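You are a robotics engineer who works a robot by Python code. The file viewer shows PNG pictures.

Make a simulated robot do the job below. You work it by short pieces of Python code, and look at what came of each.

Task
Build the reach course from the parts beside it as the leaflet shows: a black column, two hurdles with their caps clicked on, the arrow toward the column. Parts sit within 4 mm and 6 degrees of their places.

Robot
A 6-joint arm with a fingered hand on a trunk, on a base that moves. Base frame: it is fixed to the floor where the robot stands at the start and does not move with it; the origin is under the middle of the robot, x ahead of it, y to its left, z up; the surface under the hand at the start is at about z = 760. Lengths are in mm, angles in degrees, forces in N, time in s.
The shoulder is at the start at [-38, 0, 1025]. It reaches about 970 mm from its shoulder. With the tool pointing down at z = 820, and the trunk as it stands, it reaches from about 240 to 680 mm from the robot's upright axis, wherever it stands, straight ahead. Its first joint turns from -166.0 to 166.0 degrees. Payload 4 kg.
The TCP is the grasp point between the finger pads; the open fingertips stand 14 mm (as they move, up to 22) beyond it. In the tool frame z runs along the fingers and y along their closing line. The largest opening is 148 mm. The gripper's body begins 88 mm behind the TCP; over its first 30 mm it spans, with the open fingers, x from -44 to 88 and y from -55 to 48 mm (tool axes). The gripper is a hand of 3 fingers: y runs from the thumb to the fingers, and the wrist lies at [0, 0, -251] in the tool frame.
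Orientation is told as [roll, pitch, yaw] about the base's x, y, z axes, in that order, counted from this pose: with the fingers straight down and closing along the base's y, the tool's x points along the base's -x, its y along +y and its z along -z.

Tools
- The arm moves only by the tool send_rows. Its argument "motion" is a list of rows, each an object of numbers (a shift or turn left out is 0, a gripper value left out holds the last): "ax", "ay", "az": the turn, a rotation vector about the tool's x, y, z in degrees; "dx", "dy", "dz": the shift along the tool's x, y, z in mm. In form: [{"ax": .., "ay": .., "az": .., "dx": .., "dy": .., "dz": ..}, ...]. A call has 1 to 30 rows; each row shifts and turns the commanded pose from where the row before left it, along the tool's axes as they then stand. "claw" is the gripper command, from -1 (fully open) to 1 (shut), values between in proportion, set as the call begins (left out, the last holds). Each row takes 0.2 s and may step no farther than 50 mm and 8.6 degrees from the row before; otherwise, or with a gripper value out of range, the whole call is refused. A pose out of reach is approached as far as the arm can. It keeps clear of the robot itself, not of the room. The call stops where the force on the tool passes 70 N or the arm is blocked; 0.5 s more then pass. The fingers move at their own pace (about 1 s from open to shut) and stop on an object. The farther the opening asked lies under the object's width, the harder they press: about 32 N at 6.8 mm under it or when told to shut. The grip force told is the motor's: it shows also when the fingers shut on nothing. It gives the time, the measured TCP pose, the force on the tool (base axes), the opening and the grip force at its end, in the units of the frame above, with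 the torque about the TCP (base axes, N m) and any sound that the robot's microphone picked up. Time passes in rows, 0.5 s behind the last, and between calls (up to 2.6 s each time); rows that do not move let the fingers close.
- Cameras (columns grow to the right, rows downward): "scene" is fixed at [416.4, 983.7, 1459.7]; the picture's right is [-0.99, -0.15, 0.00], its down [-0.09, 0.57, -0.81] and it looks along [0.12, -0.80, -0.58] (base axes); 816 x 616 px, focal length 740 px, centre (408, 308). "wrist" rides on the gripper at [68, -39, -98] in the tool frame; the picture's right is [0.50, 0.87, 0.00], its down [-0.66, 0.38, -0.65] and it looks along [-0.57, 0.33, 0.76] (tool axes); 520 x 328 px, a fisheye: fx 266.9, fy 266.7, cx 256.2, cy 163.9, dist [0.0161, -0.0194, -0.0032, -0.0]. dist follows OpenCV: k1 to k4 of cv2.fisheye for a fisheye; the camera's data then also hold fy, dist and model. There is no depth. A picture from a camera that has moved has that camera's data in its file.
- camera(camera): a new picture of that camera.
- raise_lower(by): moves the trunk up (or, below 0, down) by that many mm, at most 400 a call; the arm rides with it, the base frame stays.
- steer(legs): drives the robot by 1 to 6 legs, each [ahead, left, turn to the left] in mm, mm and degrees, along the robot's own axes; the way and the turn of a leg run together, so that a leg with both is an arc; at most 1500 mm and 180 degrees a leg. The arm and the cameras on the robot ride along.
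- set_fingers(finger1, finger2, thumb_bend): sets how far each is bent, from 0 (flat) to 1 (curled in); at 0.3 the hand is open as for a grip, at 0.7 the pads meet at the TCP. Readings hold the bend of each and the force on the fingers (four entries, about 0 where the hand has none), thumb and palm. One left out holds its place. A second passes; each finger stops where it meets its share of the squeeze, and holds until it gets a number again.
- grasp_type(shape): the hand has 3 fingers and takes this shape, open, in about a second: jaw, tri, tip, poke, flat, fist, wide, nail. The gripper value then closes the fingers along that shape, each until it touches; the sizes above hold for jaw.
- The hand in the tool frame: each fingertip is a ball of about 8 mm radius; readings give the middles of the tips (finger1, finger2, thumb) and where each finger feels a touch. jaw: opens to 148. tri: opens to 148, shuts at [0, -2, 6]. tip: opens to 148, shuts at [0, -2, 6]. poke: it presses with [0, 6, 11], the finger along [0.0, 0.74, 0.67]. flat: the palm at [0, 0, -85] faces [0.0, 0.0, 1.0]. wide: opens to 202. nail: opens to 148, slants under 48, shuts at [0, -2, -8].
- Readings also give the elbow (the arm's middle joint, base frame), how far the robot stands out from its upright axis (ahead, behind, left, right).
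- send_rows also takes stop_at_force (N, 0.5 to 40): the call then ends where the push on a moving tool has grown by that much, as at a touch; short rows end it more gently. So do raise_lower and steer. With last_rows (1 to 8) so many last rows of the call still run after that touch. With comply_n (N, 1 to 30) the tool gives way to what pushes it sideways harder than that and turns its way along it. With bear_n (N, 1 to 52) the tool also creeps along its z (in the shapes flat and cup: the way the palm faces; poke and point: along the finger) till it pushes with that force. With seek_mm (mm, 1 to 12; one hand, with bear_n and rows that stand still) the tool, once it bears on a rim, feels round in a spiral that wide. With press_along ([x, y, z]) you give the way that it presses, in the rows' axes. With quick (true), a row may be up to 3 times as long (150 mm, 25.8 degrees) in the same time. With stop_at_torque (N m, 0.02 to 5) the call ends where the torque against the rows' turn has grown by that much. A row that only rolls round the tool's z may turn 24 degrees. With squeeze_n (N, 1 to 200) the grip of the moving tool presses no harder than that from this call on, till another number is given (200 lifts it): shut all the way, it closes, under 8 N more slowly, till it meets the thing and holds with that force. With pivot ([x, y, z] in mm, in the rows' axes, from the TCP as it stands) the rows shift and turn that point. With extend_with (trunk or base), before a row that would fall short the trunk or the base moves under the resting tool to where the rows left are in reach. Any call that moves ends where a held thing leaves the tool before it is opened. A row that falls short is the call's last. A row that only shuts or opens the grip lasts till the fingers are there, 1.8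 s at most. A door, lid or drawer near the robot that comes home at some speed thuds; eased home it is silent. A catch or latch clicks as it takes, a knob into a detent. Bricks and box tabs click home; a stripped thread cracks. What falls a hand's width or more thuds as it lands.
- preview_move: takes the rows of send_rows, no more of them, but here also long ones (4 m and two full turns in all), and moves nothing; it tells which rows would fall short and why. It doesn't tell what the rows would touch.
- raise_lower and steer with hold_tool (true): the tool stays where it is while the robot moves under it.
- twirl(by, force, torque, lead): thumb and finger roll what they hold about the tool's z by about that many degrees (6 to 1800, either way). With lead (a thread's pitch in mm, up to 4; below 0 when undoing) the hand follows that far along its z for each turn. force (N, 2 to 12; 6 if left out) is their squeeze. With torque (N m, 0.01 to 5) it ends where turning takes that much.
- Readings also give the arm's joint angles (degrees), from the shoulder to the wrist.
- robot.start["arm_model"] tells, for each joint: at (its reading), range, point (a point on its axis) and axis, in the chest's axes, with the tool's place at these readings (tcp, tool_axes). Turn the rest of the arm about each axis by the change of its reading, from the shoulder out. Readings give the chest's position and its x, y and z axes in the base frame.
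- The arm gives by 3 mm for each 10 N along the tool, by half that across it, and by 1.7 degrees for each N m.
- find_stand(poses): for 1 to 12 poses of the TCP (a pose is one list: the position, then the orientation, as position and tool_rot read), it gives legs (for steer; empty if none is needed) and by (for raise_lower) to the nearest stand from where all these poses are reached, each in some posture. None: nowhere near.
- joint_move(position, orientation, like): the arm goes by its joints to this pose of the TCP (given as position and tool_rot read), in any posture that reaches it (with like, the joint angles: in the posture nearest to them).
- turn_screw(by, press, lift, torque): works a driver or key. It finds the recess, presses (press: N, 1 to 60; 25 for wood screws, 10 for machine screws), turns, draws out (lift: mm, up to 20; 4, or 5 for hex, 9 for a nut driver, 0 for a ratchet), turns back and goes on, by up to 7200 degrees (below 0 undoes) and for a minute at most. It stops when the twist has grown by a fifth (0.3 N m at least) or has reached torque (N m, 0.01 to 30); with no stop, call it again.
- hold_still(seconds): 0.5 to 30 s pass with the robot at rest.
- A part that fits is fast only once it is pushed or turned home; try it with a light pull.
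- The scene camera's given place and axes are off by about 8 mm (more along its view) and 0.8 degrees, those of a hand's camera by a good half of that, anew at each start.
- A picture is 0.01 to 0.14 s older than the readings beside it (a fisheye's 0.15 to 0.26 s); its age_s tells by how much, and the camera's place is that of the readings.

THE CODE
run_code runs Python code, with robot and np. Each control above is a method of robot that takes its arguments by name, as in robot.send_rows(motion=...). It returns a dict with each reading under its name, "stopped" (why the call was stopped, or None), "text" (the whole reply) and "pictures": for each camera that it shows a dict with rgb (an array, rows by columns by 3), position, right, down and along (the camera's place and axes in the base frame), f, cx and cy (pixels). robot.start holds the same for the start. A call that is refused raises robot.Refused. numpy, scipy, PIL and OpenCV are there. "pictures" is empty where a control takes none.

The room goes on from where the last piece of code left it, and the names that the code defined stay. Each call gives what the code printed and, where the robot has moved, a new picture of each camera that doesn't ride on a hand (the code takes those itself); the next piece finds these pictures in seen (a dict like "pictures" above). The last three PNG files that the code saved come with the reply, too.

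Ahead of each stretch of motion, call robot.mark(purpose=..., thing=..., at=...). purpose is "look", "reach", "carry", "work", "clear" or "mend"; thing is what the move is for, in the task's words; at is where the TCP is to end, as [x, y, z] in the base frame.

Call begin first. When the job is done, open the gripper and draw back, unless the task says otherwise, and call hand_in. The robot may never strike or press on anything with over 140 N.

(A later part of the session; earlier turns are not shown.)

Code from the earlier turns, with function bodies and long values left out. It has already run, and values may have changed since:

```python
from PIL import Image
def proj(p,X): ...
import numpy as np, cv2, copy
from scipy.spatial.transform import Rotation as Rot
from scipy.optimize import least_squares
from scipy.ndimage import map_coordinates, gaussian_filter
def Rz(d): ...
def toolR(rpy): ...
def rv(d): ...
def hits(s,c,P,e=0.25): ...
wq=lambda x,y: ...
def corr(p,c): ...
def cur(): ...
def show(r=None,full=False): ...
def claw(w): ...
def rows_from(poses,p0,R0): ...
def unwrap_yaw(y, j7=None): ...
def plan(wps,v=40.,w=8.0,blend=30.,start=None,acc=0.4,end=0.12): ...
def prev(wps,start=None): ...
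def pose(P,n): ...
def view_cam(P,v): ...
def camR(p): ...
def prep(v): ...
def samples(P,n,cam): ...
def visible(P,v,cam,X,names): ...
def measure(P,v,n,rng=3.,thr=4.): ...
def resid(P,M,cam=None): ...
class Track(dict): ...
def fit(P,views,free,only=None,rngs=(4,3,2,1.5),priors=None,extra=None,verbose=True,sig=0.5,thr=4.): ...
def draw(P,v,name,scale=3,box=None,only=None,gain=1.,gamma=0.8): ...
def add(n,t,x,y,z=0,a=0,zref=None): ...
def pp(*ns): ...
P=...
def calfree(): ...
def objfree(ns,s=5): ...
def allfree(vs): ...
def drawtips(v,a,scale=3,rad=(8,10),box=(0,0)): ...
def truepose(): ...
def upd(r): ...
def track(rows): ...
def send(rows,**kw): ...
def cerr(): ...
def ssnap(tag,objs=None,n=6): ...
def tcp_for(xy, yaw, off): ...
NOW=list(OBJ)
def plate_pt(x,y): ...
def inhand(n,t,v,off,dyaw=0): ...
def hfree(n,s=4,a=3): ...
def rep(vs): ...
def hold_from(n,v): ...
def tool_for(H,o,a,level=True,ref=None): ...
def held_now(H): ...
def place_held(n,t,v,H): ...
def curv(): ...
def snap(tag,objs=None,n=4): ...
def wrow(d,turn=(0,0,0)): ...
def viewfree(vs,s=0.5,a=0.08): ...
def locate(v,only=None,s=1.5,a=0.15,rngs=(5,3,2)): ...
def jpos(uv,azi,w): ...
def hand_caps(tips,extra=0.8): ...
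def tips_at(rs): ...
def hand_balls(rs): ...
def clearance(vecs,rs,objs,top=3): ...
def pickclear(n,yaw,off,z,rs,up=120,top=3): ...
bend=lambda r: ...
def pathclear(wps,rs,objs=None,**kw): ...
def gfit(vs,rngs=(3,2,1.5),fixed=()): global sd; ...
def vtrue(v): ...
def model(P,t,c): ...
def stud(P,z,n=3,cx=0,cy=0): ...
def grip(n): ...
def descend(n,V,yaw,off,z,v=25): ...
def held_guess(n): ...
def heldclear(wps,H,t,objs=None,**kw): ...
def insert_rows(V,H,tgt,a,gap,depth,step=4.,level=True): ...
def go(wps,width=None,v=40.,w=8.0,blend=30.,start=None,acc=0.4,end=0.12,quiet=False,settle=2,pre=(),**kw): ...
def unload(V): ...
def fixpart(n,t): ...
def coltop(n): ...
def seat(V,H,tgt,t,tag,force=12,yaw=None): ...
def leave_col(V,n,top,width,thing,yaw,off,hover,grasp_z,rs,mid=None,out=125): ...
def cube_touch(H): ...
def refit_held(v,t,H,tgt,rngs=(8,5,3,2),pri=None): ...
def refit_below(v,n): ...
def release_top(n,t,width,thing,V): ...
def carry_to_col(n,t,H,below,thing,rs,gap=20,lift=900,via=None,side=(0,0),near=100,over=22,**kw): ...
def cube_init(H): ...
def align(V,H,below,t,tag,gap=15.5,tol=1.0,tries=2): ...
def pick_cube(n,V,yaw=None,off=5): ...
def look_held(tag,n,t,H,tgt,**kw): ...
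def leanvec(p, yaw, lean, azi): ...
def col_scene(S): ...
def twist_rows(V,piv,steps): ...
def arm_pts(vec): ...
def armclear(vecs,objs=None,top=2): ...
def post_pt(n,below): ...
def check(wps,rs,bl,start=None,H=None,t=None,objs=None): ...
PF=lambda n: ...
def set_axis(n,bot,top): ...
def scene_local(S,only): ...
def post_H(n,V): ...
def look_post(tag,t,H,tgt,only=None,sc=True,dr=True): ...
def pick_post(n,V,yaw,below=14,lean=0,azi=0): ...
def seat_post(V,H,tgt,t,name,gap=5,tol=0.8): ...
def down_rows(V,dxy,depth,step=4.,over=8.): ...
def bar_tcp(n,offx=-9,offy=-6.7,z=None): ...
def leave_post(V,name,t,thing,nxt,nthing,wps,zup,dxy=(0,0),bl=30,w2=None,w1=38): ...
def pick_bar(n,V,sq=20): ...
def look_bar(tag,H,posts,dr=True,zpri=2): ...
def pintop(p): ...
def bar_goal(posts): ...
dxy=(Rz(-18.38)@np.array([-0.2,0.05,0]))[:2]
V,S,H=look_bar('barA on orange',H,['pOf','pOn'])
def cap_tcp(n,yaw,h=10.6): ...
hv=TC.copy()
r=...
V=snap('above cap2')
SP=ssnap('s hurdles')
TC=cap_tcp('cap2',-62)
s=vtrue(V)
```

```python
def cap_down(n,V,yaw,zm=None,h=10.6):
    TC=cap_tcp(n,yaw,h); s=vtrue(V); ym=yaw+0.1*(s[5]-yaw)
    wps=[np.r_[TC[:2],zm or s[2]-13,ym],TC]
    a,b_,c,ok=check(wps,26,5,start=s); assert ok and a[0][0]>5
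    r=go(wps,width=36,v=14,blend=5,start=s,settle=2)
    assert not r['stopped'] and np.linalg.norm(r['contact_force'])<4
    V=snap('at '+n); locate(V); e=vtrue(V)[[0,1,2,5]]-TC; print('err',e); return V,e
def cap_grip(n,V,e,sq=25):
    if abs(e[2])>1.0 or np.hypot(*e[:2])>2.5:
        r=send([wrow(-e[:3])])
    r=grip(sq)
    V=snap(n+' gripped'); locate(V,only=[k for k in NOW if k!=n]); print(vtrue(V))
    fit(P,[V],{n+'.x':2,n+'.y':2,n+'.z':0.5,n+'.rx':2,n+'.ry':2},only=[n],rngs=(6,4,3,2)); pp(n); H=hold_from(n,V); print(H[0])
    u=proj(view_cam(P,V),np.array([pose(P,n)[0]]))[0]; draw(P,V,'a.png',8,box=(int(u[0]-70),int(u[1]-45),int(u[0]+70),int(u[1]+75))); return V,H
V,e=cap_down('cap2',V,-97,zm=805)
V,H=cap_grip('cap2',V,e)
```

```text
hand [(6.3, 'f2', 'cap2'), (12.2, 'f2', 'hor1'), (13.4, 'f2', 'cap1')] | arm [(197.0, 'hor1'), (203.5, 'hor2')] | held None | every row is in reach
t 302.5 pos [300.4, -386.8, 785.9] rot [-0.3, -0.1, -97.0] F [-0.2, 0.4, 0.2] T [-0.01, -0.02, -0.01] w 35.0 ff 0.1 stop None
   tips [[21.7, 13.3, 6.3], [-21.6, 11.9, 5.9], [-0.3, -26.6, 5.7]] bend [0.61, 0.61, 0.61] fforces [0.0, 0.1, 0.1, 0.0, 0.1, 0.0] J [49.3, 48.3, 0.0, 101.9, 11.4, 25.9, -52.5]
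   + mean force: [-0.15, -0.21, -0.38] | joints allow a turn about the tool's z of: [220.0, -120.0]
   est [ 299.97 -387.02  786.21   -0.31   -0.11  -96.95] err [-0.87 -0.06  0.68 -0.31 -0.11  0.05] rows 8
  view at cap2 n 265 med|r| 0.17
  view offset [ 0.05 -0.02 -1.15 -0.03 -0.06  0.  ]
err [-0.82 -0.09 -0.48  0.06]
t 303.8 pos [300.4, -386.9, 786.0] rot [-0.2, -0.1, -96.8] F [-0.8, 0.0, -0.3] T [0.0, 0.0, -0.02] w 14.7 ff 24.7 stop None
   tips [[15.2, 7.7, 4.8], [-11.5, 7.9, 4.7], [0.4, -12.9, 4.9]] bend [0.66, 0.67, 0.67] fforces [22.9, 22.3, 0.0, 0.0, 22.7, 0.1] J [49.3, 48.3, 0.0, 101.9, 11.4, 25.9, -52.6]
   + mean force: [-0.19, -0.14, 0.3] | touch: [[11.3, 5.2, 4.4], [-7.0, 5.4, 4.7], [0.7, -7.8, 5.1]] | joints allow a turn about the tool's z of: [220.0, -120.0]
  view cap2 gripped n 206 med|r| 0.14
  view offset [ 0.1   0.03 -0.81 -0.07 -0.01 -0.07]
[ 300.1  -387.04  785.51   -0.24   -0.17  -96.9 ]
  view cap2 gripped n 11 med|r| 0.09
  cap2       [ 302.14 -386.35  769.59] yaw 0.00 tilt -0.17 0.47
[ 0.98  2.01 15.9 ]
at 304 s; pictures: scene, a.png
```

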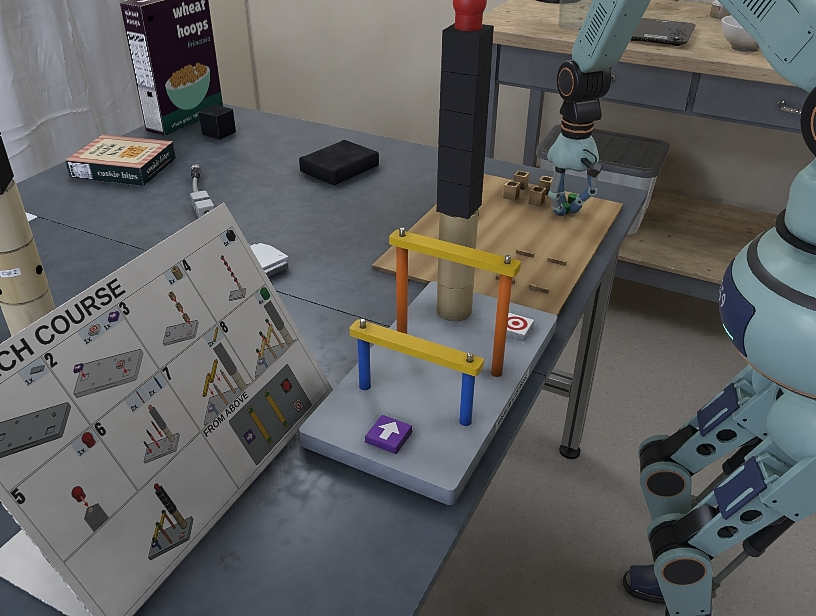

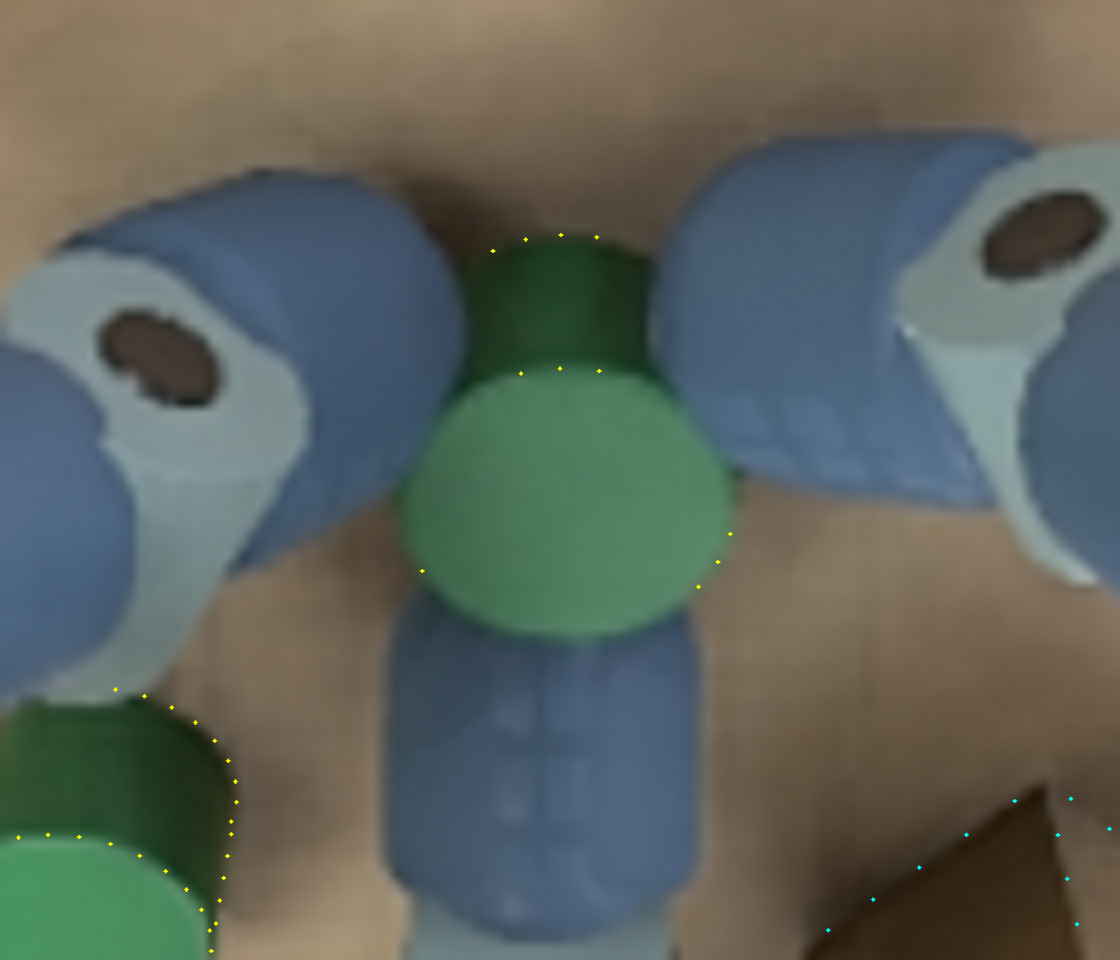

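```python
def cap_fit(v,H,name=None,pz=1.0,verbose=True):
    """pose of the held cap in the tool frame from the top circle and the near bottom arc"""
    cam=view_cam(P,v); e=np.array([P.get('%s:%d'%(v['tag'],i),0.) for i in range(6)]); Rt=rv(e[3:])@v['Rt']; t=v['tcp']+e[:3]
    im=np.asarray(v['rgb'],np.float32); G=im[...,1]-0.5*(im[...,0]+im[...,2]); L=im[...,1]
    o0=t+Rt@H[0]; R0=Rt@H[1]; r_,h_=P['cap.r'],P['cap.h']
    def pts(x,th,z):
        R=rv(np.array([x[3],x[4],0]))@R0; c=o0+x[:3]; d=R.T@(cam['position']-c); a=np.arctan2(d[1],d[0])+np.radians(th)
        return proj(cam,c+np.c_[r_*np.cos(a),r_*np.sin(a),z+0*a]@R.T)
    th=np.r_[np.arange(-180,180,7.5),np.arange(-30,31,5.)]; z=np.r_[np.full(48,h_),np.zeros(13)]
    x=np.zeros(5)
    for rng in (5,3,2,1.5):
        u=pts(x,th,z); tg=pts(x,th+1,z)-pts(x,th-1,z); n=np.c_[tg[:,1],-tg[:,0]]; n/=np.linalg.norm(n,axis=1)[:,None]
        cen=np.where((z>0)[:,None],u[:48].mean(0),pts(x,np.arange(0,360,30.),np.zeros(12)).mean(0)); n*=np.sign(((u-cen)*n).sum(1))[:,None]
        ss=np.arange(-rng,rng+.01,0.1); q=u[:,None]+ss[None,:,None]*n[:,None]
        def dv(I): return map_coordinates(I,[q[...,1]+.5*n[:,None,1],q[...,0]+.5*n[:,None,0]],order=3)-map_coordinates(I,[q[...,1]-.5*n[:,None,1],q[...,0]-.5*n[:,None,0]],order=3)
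        sc=sum(dv(im[...,c])**2 for c in range(3))**.5*(dv(G)<3); k=sc.argmax(1); ok=(k>0)&(k<len(ss)-1)&(sc.max(1)>6); m=u+ss[k][:,None]*n
        f=lambda x:np.r_[((pts(x,th,z)-m)*n).sum(1)[ok]/0.3,x[2]/pz*2,x[3:]/4]
        x=least_squares(f,x,loss='soft_l1').x
    res=((pts(x,th,z)-m)*n).sum(1)[ok]; R=rv(np.array([x[3],x[4],0]))@R0; o=o0+x[:3]
    if verbose: print('  cap fit n',ok.sum(),'med',np.median(abs(res)).round(2),'shift',x.round(2),'axis',np.degrees(R[:2,2]).round(2))
    if name:
        u=pts(x,th,z); c=u.mean(0).astype(int); a=cv2.resize(im[c[1]-55:c[1]+45,c[0]-55:c[0]+55],None,fx=9,fy=9,interpolation=cv2.INTER_CUBIC); a=np.clip(255*(np.clip(a,0,255)/255)**.8,0,255).astype(np.uint8).copy()
        for p in u: cv2.circle(a,(int((p[0]-c[0]+55.5)*9),int((p[1]-c[1]+55.5)*9)),2,(255,255,0),-1)
        Image.fromarray(a).save(name)
    return Rt.T@(o-t),Rt.T@R
H2=cap_fit(V,H,'a.png',pz=0.5); print(H2[0])
NOW.remove('cap2'); s=vtrue(V); H=H2
GOf=pintop('pOf'); o=pose(P,'cap2')[0]
pts=[([o[0],o[1],o[2]+45],0),([315,-250,880],18),([333,15,990],52),([372,130,1016],68),([470,150,1016],72),([GOf[0]-3,GOf[1]+3,1008],72),(GOf+[0,0,14],72)]
wps=[tool_for(H,p,a) for p,a in pts]
a,b_,c,ok=check(wps,16,22,start=s,H=H,t='cap'); Tend=tool_for(H,GOf-[0,0,10.5],72); print(Tend,clearance([Tend],26,NOW,top=4),armclear([Tend]))
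rows,Q=plan(wps,v=40,blend=22,start=s,acc=0.3); print(len(rows))
```

```text
cap fit n 61 med 0.33 shift [ 0.15 -0.15 -0.23  0.11 -0.36] axis [0.11 0.06]
[ 0.85  2.17 16.13]
hand [(16.2, 'f1', 'pOf'), (16.2, 'f2', 'cap1'), (17.6, 'f2', 'hor1')] | arm [(31.6, 'knobT'), (49.4, 'c8')] | held [(15.1, 'pOf'), (24.2, 'barOr'), (31.3, 'cap1')] | every row is in reach
[551.5  112.25 988.39  -0.14  -0.11 -24.9 ] [(-0.2, 'f1', 'barOr'), (10.3, 'f1', 'pOf'), (18.1, 'th', 'c5'), (19.2, 'th', 'c4')] [(23.5, 'knobT'), (38.3, 'c8')]
24
at 304 s; pictures: scene, a.png
```

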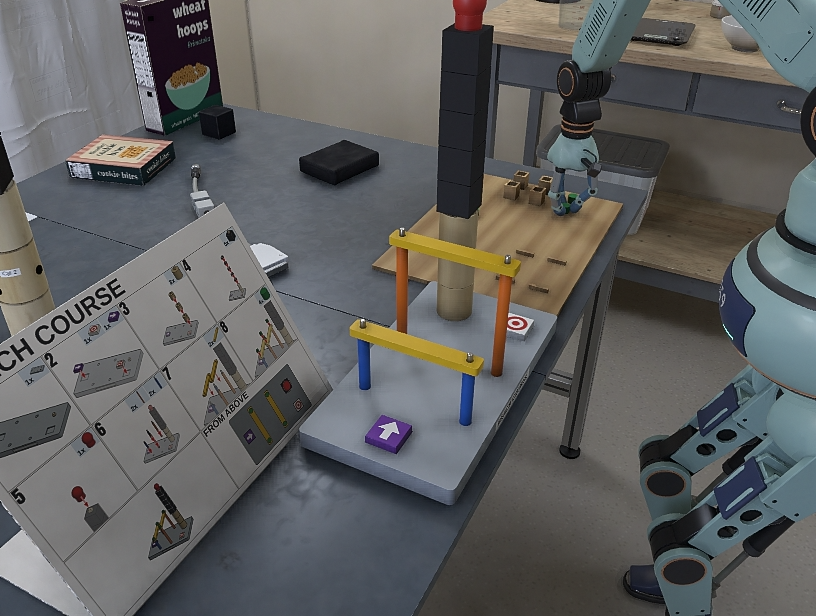

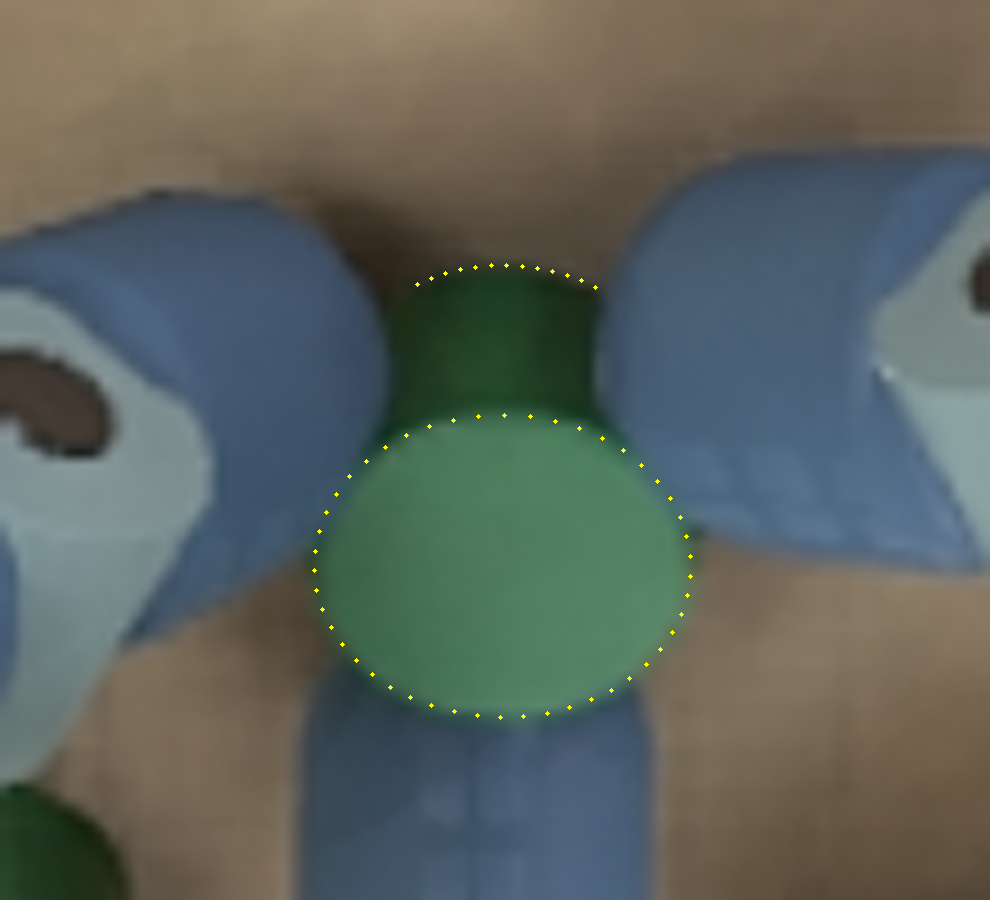

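```python
robot.mark(purpose='carry',thing='first green cap onto the far orange pin',at=[552,113,988])
r=go(wps,v=40,blend=22,start=s,acc=0.3,settle=3)
def look_cap(tag,H,post,bar,fitpost=True,dr=True,pz=0.5):
    v=snap(tag); place_held('held','cap',v,H); v['skip']=('held',); locate(v,only=NOW,s=2.5)
    H2=cap_fit(v,H,pz=pz); e=vtrue(v); Rt=toolR(e[3:]); o=e[:3]+Rt@H2[0]; eu=Rot.from_matrix(Rt@H2[1]).as_euler('xyz',degrees=True); n='held'
    P.update({n+'.x':o[0],n+'.y':o[1],n+'.z':o[2],n+'.rx':eu[0],n+'.ry':eu[1],n+'.a':eu[2]}); v['skip']=()
    s_=ssnap('s '+tag,objs=NOW+['held'])
    if fitpost: fit(P,[v,s_],{post+'.rx':0.3,post+'.ry':0.3,bar+'.x':0.5,bar+'.y':0.5,bar+'.a':0.3},only=[post,bar],rngs=(2,1.5)); pp(post,bar)
    off=o-pintop(post); print('  cap - pin top',off.round(2),'in tool',H2[0].round(2))
    if dr:
        u=proj(view_cam(P,v),np.array([o]))[0]; draw(P,v,'a.png',8,box=(int(u[0]-70),int(max(0,u[1]-75)),int(u[0]+70),int(u[1]+55)))
        u=proj(view_cam(P,s_),np.array([o]))[0]; bx=(int(u[0]-35),int(u[1]-30),int(u[0]+35),int(u[1]+40)); draw(P,s_,'b.png',12,box=bx)
    return v,s_,H2,off
V,S,H,off=look_cap('cap over Of',H,'pOf','barOr')
```

```text
t 309.4 pos [551.3, 112.3, 1013.9] rot [-0.1, -0.2, -25.0] F [0.1, 0.5, -0.2] T [0.01, 0.02, -0.01] w 15.4 ff 24.6 stop None
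   tips [[14.2, 8.3, 4.6], [-12.1, 7.0, 5.7], [-0.2, -12.6, 4.7]] bend [0.66, 0.67, 0.66] fforces [23.6, 24.9, 0.1, 0.0, 22.9, 0.1] J [-11.5, 32.3, 0.0, 80.8, -1.8, 60.1, -52.7]
   + mean force: [0.0, 0.04, 0.15] | touch: [[10.3, 6.1, 5.3], [-8.7, 5.4, 4.7], [0.2, -7.7, 4.5]] | joints allow a turn about the tool's z of: [220.0, -120.0]
   est [ 552.08  112.1  1013.42   -0.16   -0.13  -24.98] err [ 0.59 -0.14  0.53 -0.02 -0.03 -0.08] rows 24
  view cap over Of n 342 med|r| 0.18
  view offset [ 0.05 -0.21  0.24 -0.01 -0.02 -0.16]
  cap fit n 53 med 0.23 shift [0.34 0.48 1.36 0.98 1.53] axis [ 1.48 -0.94]
  view cap over Of n 64 med|r| 0.24
  view s cap over Of n 154 med|r| 0.11
  pOf        [551.55 114.53 770.2 ] yaw 0.00 tilt -0.05 -0.02
  barOr      [480.09 138.49 961.04] yaw 161.65 tilt 0.00 0.00
  cap - pin top [ 1.18 -0.08 16.13] in tool [ 0.74  2.75 14.77]
at 309 s; pictures: scene, a.png, b.png
```

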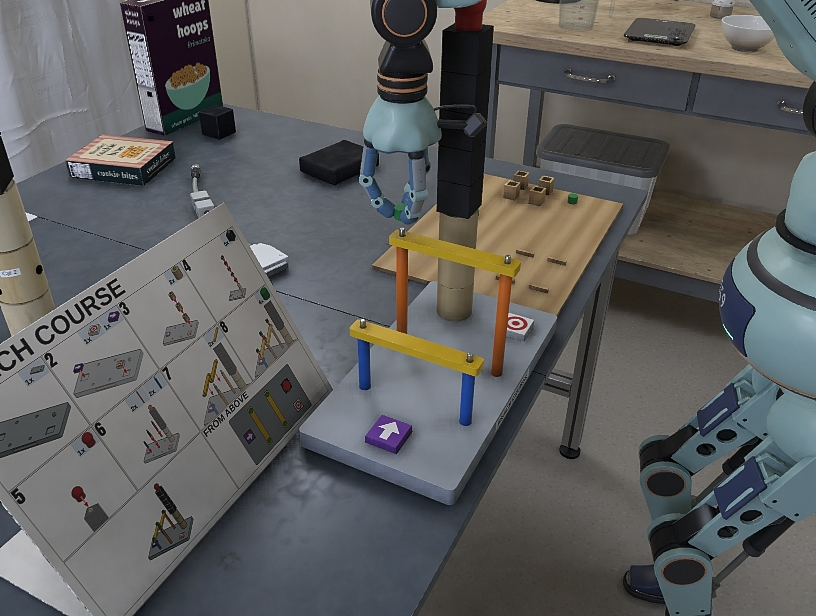

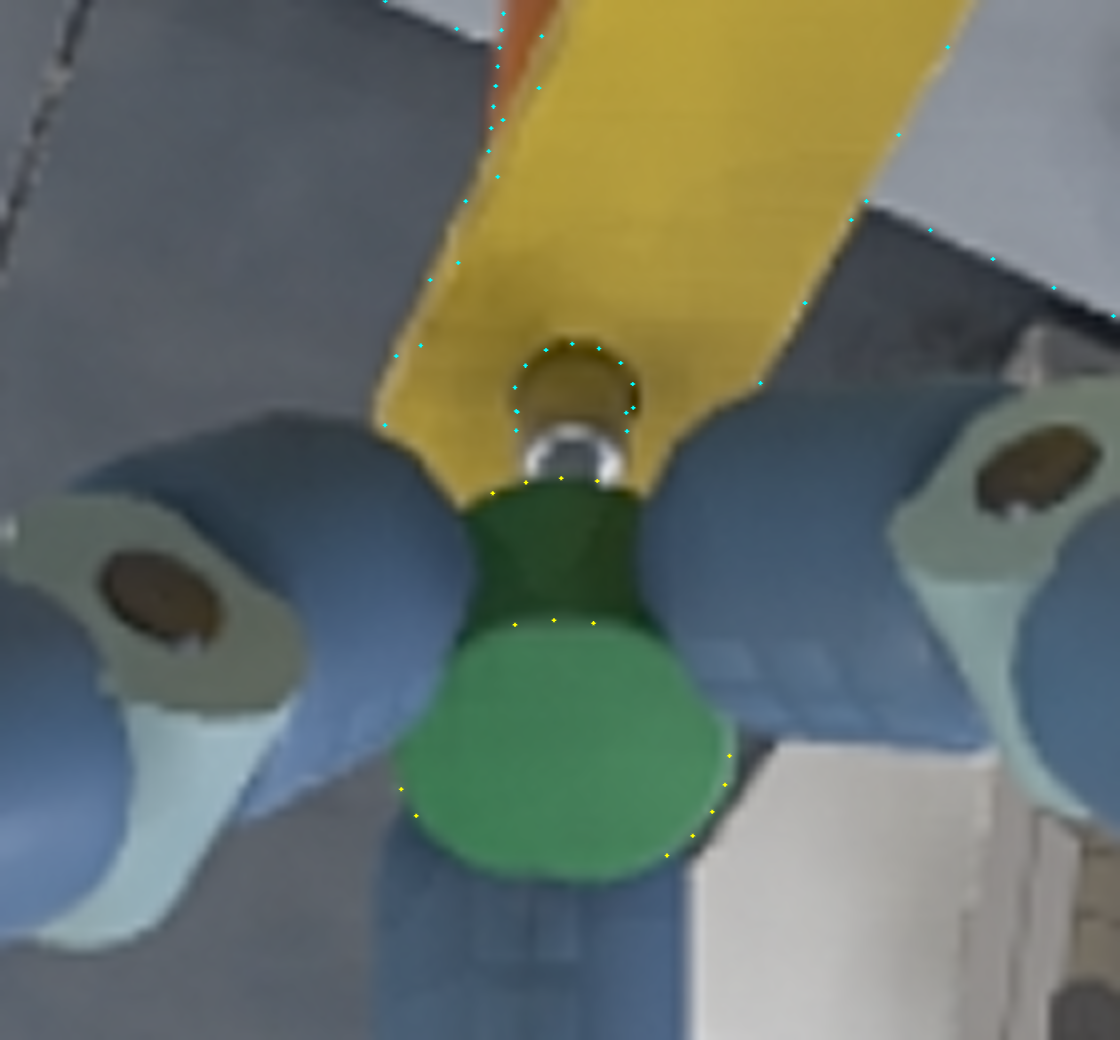

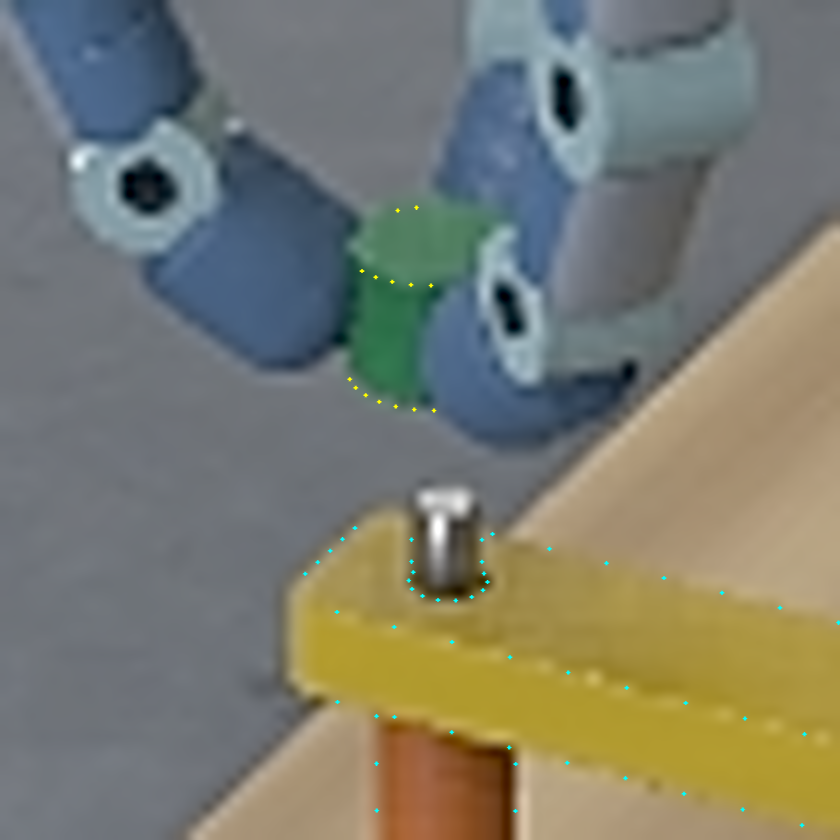

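```python
print(proj(view_cam(P,V),np.array([pintop('pOf')])), (np.array([573,463])/8-0.5)+[int(proj(view_cam(P,V),np.array([pose(P,'held')[0]]))[0][0]-70),int(proj(view_cam(P,V),np.array([pose(P,'held')[0]]))[0][1]-75)])
r=send(down_rows(V,-off[:2],off[2]+14,step=3.,over=9.),stop_at_force=6); show(r); print(r.get('sound'))
V,S,H,off=look_cap('cap on Of',H,'pOf','barOr',fitpost=False)
```

```text
[[255.93 111.97]] [256.12 111.38]
t 312.5 pos [550.6, 112.0, 987.8] rot [-0.1, -0.2, -25.0] F [-0.1, -0.1, 1.1] T [0.0, 0.0, 0.01] w 15.4 ff 25.5 stop stopped in row 11: the force on the tool changed by as much as was asked; the commanded pose now lies on the row's line, as far along as the tool got
   tips [[14.2, 8.3, 4.6], [-12.1, 7.0, 5.7], [-0.2, -13.3, 4.4]] bend [0.66, 0.67, 0.66] fforces [24.9, 24.4, 0.0, 0.0, 22.4, 0.0] J [-11.4, 34.0, 0.0, 82.5, -1.8, 56.8, -52.6]
   + touch: [[10.1, 4.5, 5.3], [-8.1, 5.2, 4.5], [0.6, -7.6, 4.8]] | joints allow a turn about the tool's z of: [220.0, -120.0] | heard: snap | stopped in row 11: the force on the tool changed by as much as was asked; the commanded pose now lies on the row's line, as far along as the tool got
None
  view cap on Of n 305 med|r| 0.24
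  view offset [ 0.34  0.2  -0.47 -0.08 -0.16 -0.16]
  cap fit n 55 med 0.24 shift [-0.14  0.12  0.36  2.66 -0.37] axis [ 0.95 -3.57]
  cap - pin top [-0.11  0.08 -9.68] in tool [ 0.91  2.8  14.41]
at 312 s; pictures: scene, a.png, b.png
```

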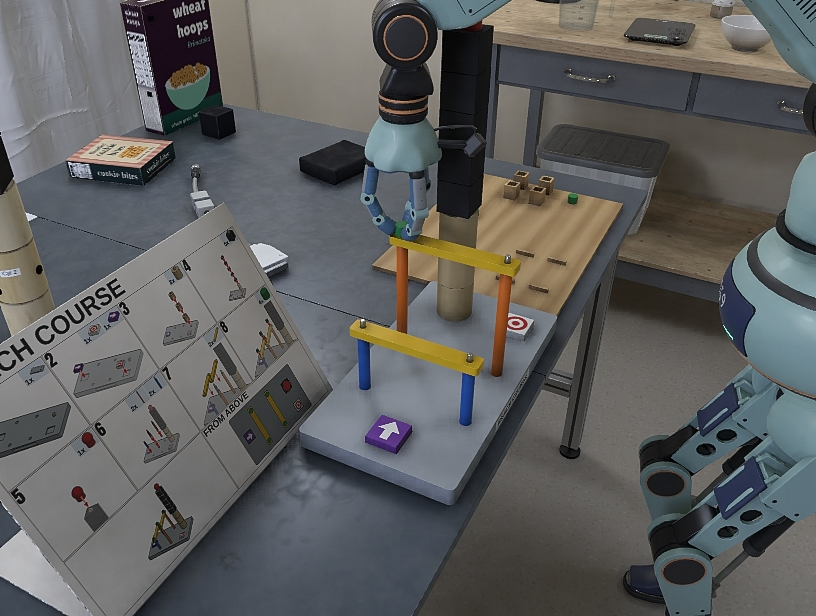

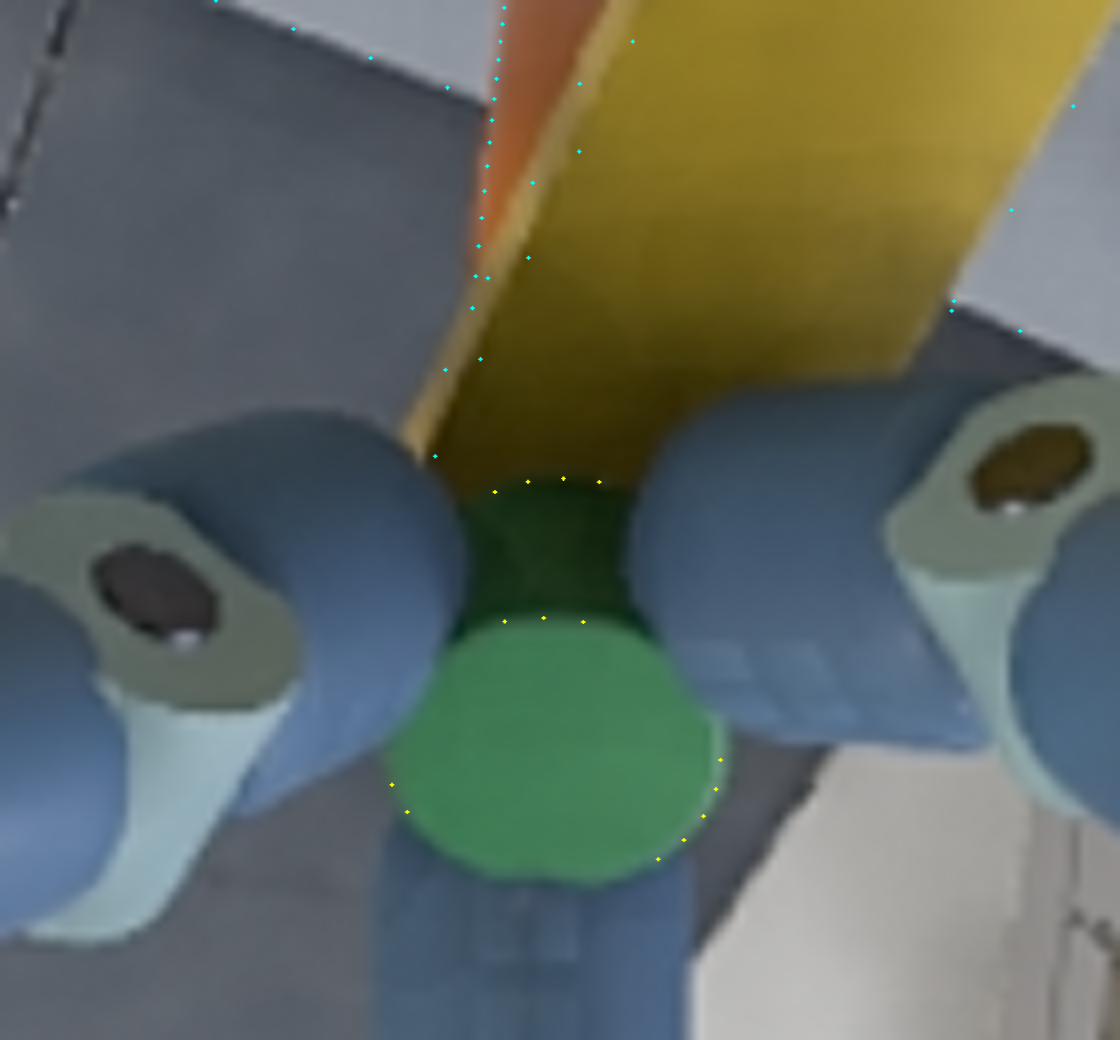

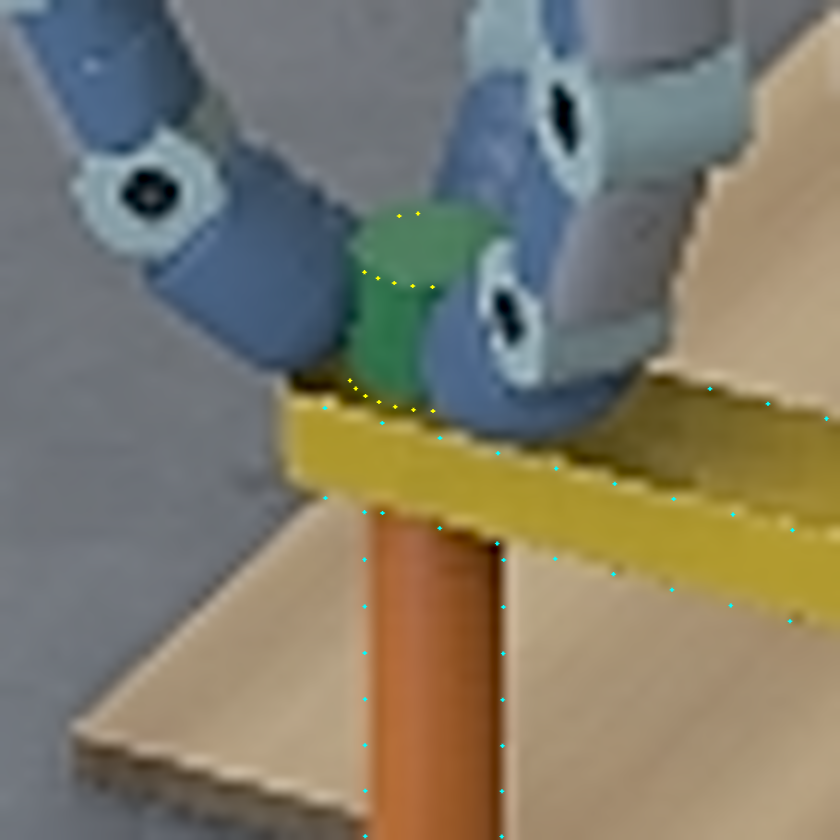

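```python
def barstate(tag,bar,post,S0=None):
    """height change of the bar's end near the post, seen by the scene camera"""
    s_=ssnap('s '+tag,objs=NOW+['held']); k={q:P[q] for q in (bar+'.z',bar+'.ry')}
    fit(P,[s_],{bar+'.z':3,bar+'.ry':3},only=[bar],rngs=(4,3,2,1.5),verbose=False)
    o,R=pose(P,bar); hs=[o+R@np.array([x*75,0,0]) for x in(-1,1)]; top=pintop(post); hs.sort(key=lambda q:np.linalg.norm(q-top)); P.update(k)
    return np.array([h[2]-pose(P,bar)[0][2] for h in hs]).round(2),s_
z0,_=barstate('before pull','barOr','pOf'); print(z0)
robot.mark(purpose='work',thing='light pull on the first green cap',at=[551,112,991])
r=send([wrow([0,0,1.5]),wrow([0,0,1.5]),{},{}],stop_at_force=4); show(r)
z1,S=barstate('pulled','barOr','pOf'); print(z1)
u=proj(view_cam(P,S),np.array([pintop('pOf')]))[0]; draw(P,S,'b.png',9,box=(int(u[0]-35),int(u[1]-30),int(u[0]+125),int(u[1]+50)))
```

```text
[0.91 0.55]
t 313.6 pos [552.7, 111.6, 990.8] rot [-0.1, -0.2, -25.0] F [0.0, 0.4, -0.6] T [0.02, 0.01, -0.03] w 15.3 ff 24.8 stop None
   tips [[14.2, 8.3, 4.6], [-12.1, 7.0, 5.7], [-0.2, -13.3, 4.4]] bend [0.66, 0.67, 0.66] fforces [24.5, 23.9, 0.0, 0.1, 22.0, 0.0] J [-11.4, 33.8, 0.0, 82.4, -1.8, 57.1, -52.7]
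   + mean force: [-0.1, 0.35, -0.99] | touch: [[10.0, 5.1, 4.9], [-7.9, 5.1, 5.1], [0.1, -8.2, 5.1]] | joints allow a turn about the tool's z of: [220.0, -120.0]
[3.7  0.61]
at 314 s; pictures: scene, b.png
```

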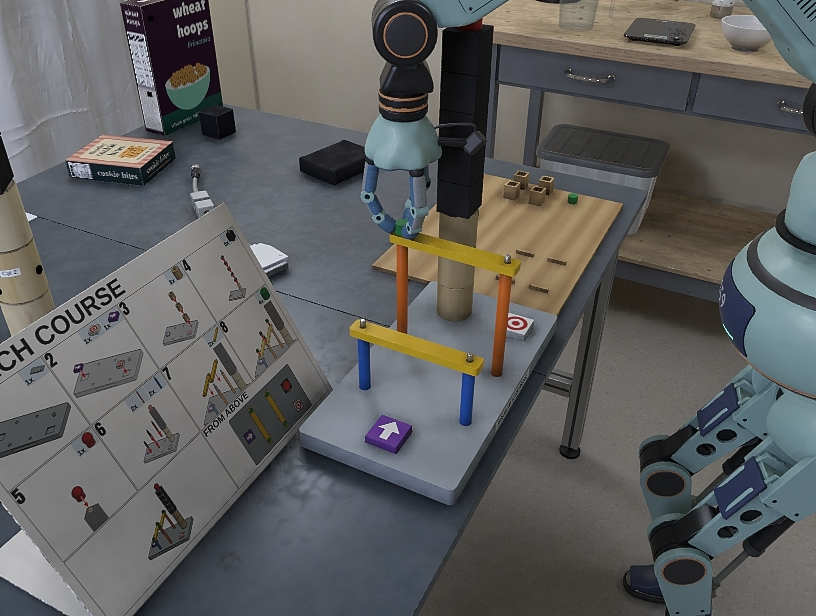

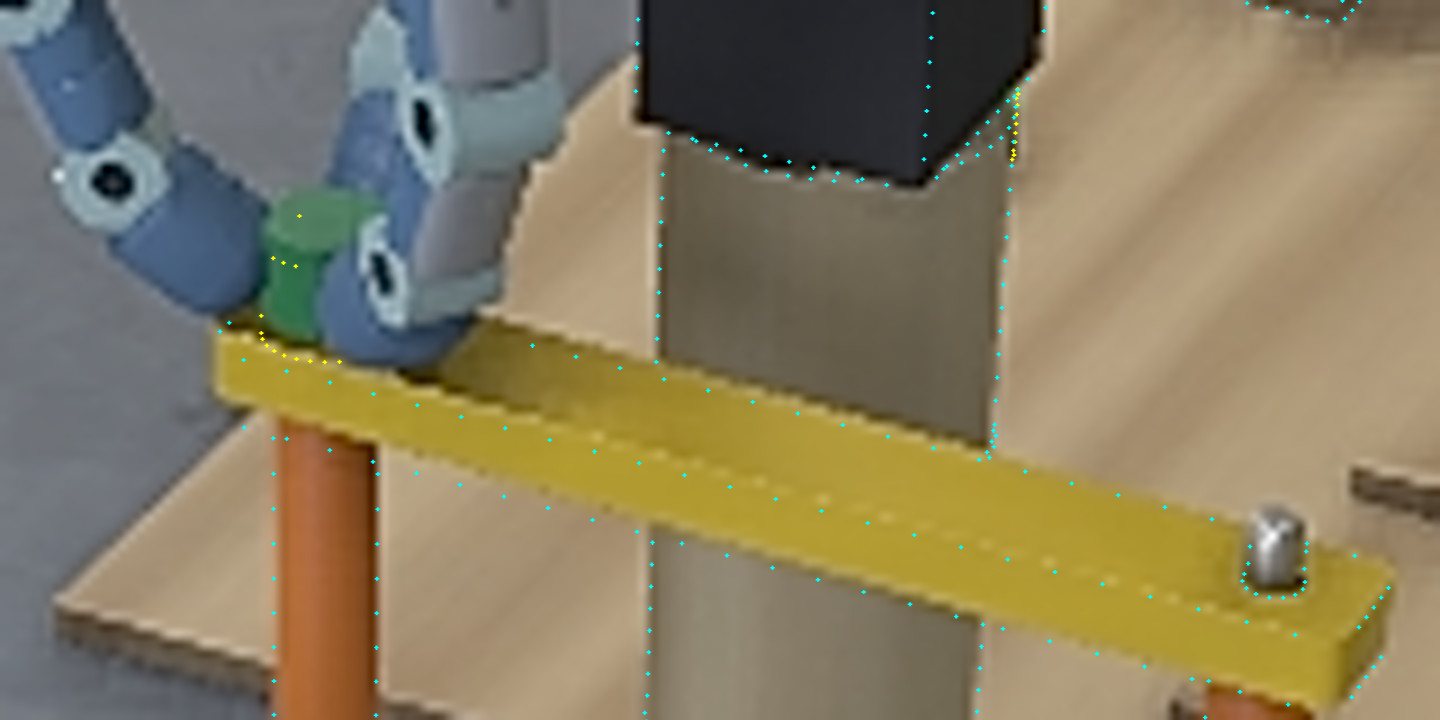

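```python
def best_yaw(n,cands):
    TC=cap_tcp(n,0); out=[]
    for yaw in cands:
        c=clearance([np.r_[TC[:2],z,0,0,yaw] for z in np.linspace(TC[2],820,6)],26,[k for k in NOW if k!=n],top=1); out.append((yaw,c[0]))
    print(n,out)
best_yaw('cap1',(-30,-40,-50,-80,-90,-100,-110)); best_yaw('cap3',(-25,-45,-65)); best_yaw('cap4',(-25,-45,-65))
robot.mark(purpose='work',thing='press the first green cap and its post home',at=[551,112,988])
r=send([wrow([-1,0.4,-2]),wrow([0,0,-2]),wrow([0,0,-1.5]),wrow([0,0,-1.5]),wrow([0,0,-1.5])],stop_at_force=7); show(r)
V,S,H,off=look_cap('cap home Of',H,'pOf','barOr',fitpost=False); print(barstate('home','barOr','pOf')[0])
```

```text
cap1 [(-30, (1.0, 'f2', 'hor1')), (-40, (4.6, 'f2', 'hor2')), (-50, (-2.1, 'f2', 'hor2')), (-80, (2.3, 'f2', 'hor2')), (-90, (6.7, 'f2', 'hor2')), (-100, (13.0, 'f2', 'hor2')), (-110, (17.1, 'f1', 'hor1'))]
cap3 [(-25, (42.7, 'th', 'hbl1')), (-45, (30.6, 'f1', 'cap4')), (-65, (18.0, 'f1', 'cap4'))]
cap4 [(-25, (22.0, 'th', 'cap3')), (-45, (25.5, 'th', 'cap3')), (-65, (34.5, 'th', 'cap3'))]
t 315.3 pos [549.5, 112.4, 987.9] rot [-0.1, -0.3, -25.0] F [-0.4, -0.1, 1.2] T [0.02, -0.02, -0.01] w 15.4 ff 24.9 stop stopped in row 5: the force on the tool changed by as much as was asked; the commanded pose now lies on the row's line, as far along as the tool got
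   tips [[14.2, 8.3, 4.6], [-12.1, 7.0, 5.7], [-0.2, -13.3, 4.4]] bend [0.67, 0.67, 0.66] fforces [25.1, 24.7, 0.0, 0.0, 22.5, 0.0] J [-11.5, 33.7, 0.0, 82.9, -1.9, 56.5, -52.5]
   + touch: [[9.0, 5.3, 4.9], [-7.9, 5.5, 4.6], [-0.3, -8.0, 4.9]] | joints allow a turn about the tool's z of: [220.0, -120.0] | stopped in row 5: the force on the tool changed by as much as was asked; the commanded pose now lies on the row's line, as far along as the tool got
  view cap home Of n 303 med|r| 0.19
  view offset [ 0.48 -0.45 -0.64  0.05 -0.1  -0.06]
  cap fit n 54 med 0.26 shift [ 0.01 -0.12  0.09  0.07 -0.1 ] axis [ 0.83 -3.73]
  cap - pin top [-1.25 -0.11 -9.81] in tool [ 0.86  2.7  14.32]
[1.31 0.21]
at 315 s; pictures: scene, a.png, b.png
```

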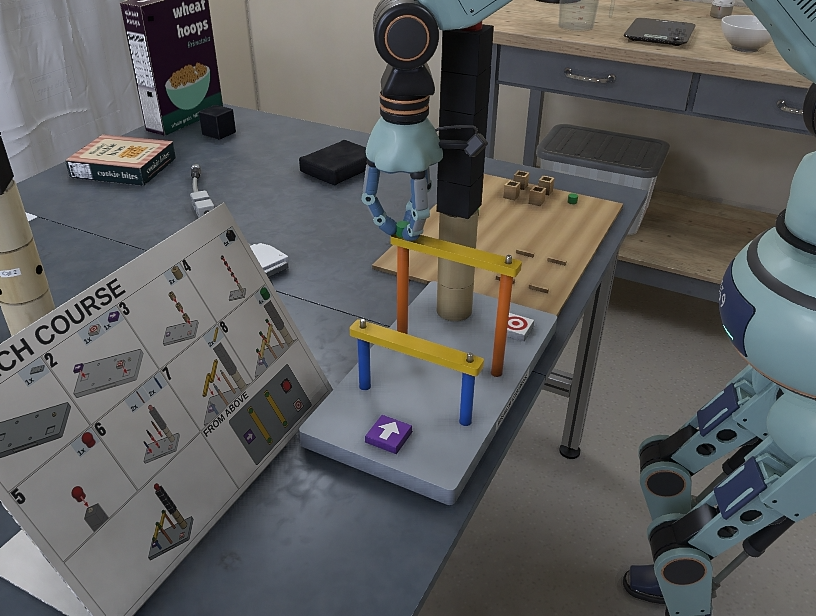

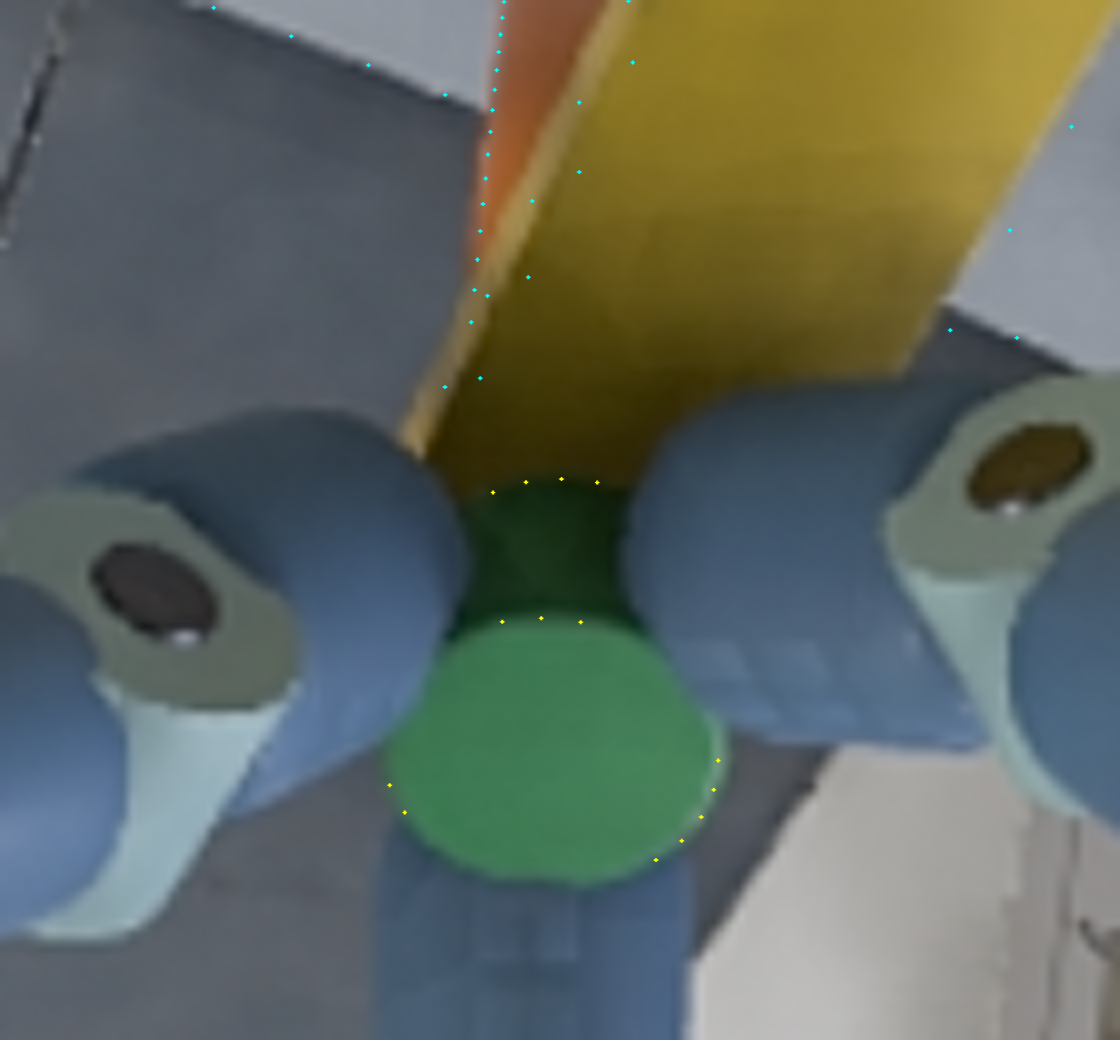

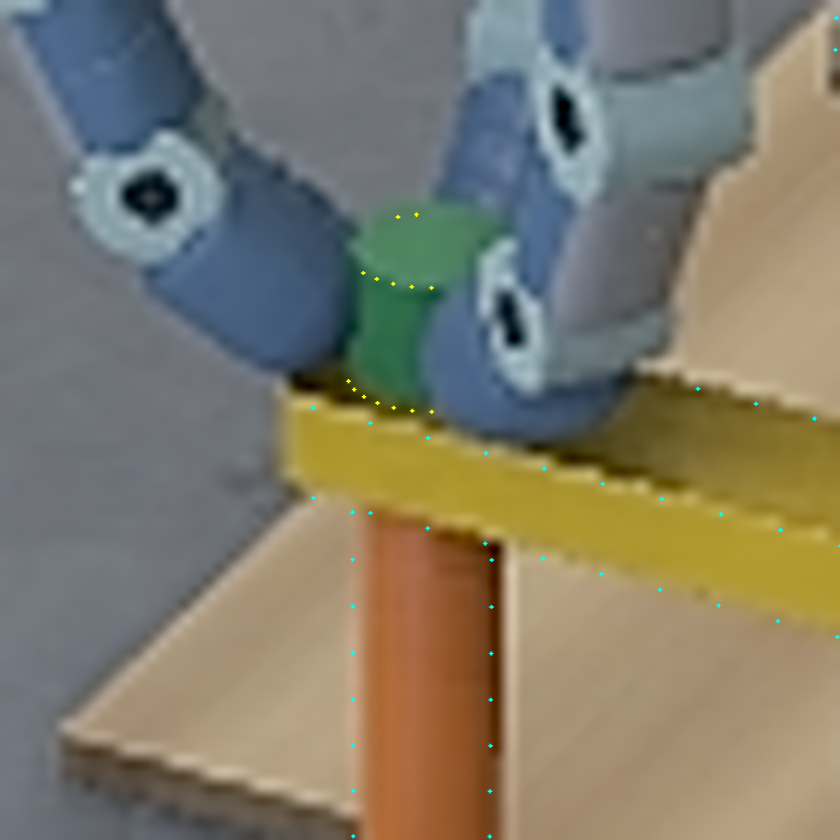

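```python
def leave_cap(V,post,bar,name,thing,nxt,nthing,wps,rise=34,bl=30):
    t=pintop(post); add(name,'cap',t[0],t[1],t[2]-10.0,0.); P[name+'.rx']=P[name+'.ry']=0.
    if name not in NOW: NOW.append(name)
    s=vtrue(V); s1=s.copy(); s1[2]+=1.5; up=s.copy(); up[2]+=rise; up[:2]+=0.7*(t[:2]-s[:2])
    a,b_,c,ok=check([up],27,5,start=s1,objs=[k for k in NOW if k!=bar]); assert ok and a[0][0]>3,a
    a,b_,c,ok=check(wps,27,bl,start=up); assert ok and a[0][0]>12 and b_[0][0]>20
    robot.mark(purpose='clear',thing=thing,at=[float(x) for x in up[:3].round()])
    r=go([up],width=38,v=25,start=s1,pre=[{},wrow([0,0,1.5])],settle=0,squeeze_n=200,end=0.5,quiet=True); assert not r['stopped']
    if nthing: robot.mark(purpose='reach',thing=nthing,at=[float(round(x)) for x in nxt])
    return go(wps,v=42,blend=bl)
TC=cap_tcp('cap1',-108); hv=TC.copy(); hv[2]=816
r=leave_cap(V,'pOf','barOr','kOf','first green cap',TC[:3],'second green cap',[[530,150,1030,-25],[440,165,1030,-25],[358,112,1030,-32],[333,15,1000,-50],[305,-290,880,-95],[TC[0],TC[1]+6,838,-108],hv])
V=snap('above cap1'); locate(V,s=2.5); print(vtrue(V))
fit(P,[V],{'cap1.x':1,'cap1.y':1},only=['cap1']); pp('cap1'); draw(P,V,'a.png',2)
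SP=ssnap('s one cap'); draw(P,SP,'b.png',8,box=(380,215,530,295)); print(barstate('after cap Of','barOr','pOf')[0])
```

```text
hand [(6.0, 'f2', 'kOf'), (12.9, 'f2', 'pOf'), (16.9, 'th', 'c5')] | arm [(25.7, 'knobT'), (42.1, 'c8')] | held None | every row is in reach
hand [(20.6, 'f2', 'cap1'), (22.6, 'f2', 'kOf'), (24.3, 'th', 'c5')] | arm [(42.6, 'knobT'), (59.5, 'c8')] | held None | every row is in reach
t 322.5 pos [283.6, -434.4, 816.2] rot [0.1, 0.1, -107.8] F [0.4, -0.8, 0.3] T [0.0, 0.04, 0.03] w 40.2 ff 0.1 stop None
   tips [[22.7, 14.2, 5.9], [-24.4, 13.6, 4.7], [0.5, -27.2, 4.9]] bend [0.6, 0.6, 0.59] fforces [0.0, 0.0, 0.0, 0.0, 0.0, 0.0] J [54.5, 47.5, 0.0, 96.9, 11.0, 32.0, -45.9]
   + mean force: [0.09, 0.01, 0.1] | joints allow a turn about the tool's z of: [210.0, -120.0]
   est [ 283.6  -434.4   815.66    0.11    0.16 -107.76] err [-1.51 -0.19 -0.34  0.11  0.16  0.24] rows 23
  view above cap1 n 146 med|r| 0.15
  view offset [-0.21  0.64 -1.01  0.02 -0.03 -0.1 ]
[ 283.39 -433.76  814.65    0.13    0.18 -107.86]
  view above cap1 n 53 med|r| 0.14
  cap1       [ 285.12 -434.18  769.63] yaw 0.00 tilt 0.00 0.00
[0.1  0.06]
at 323 s; pictures: scene, a.png, b.png
```

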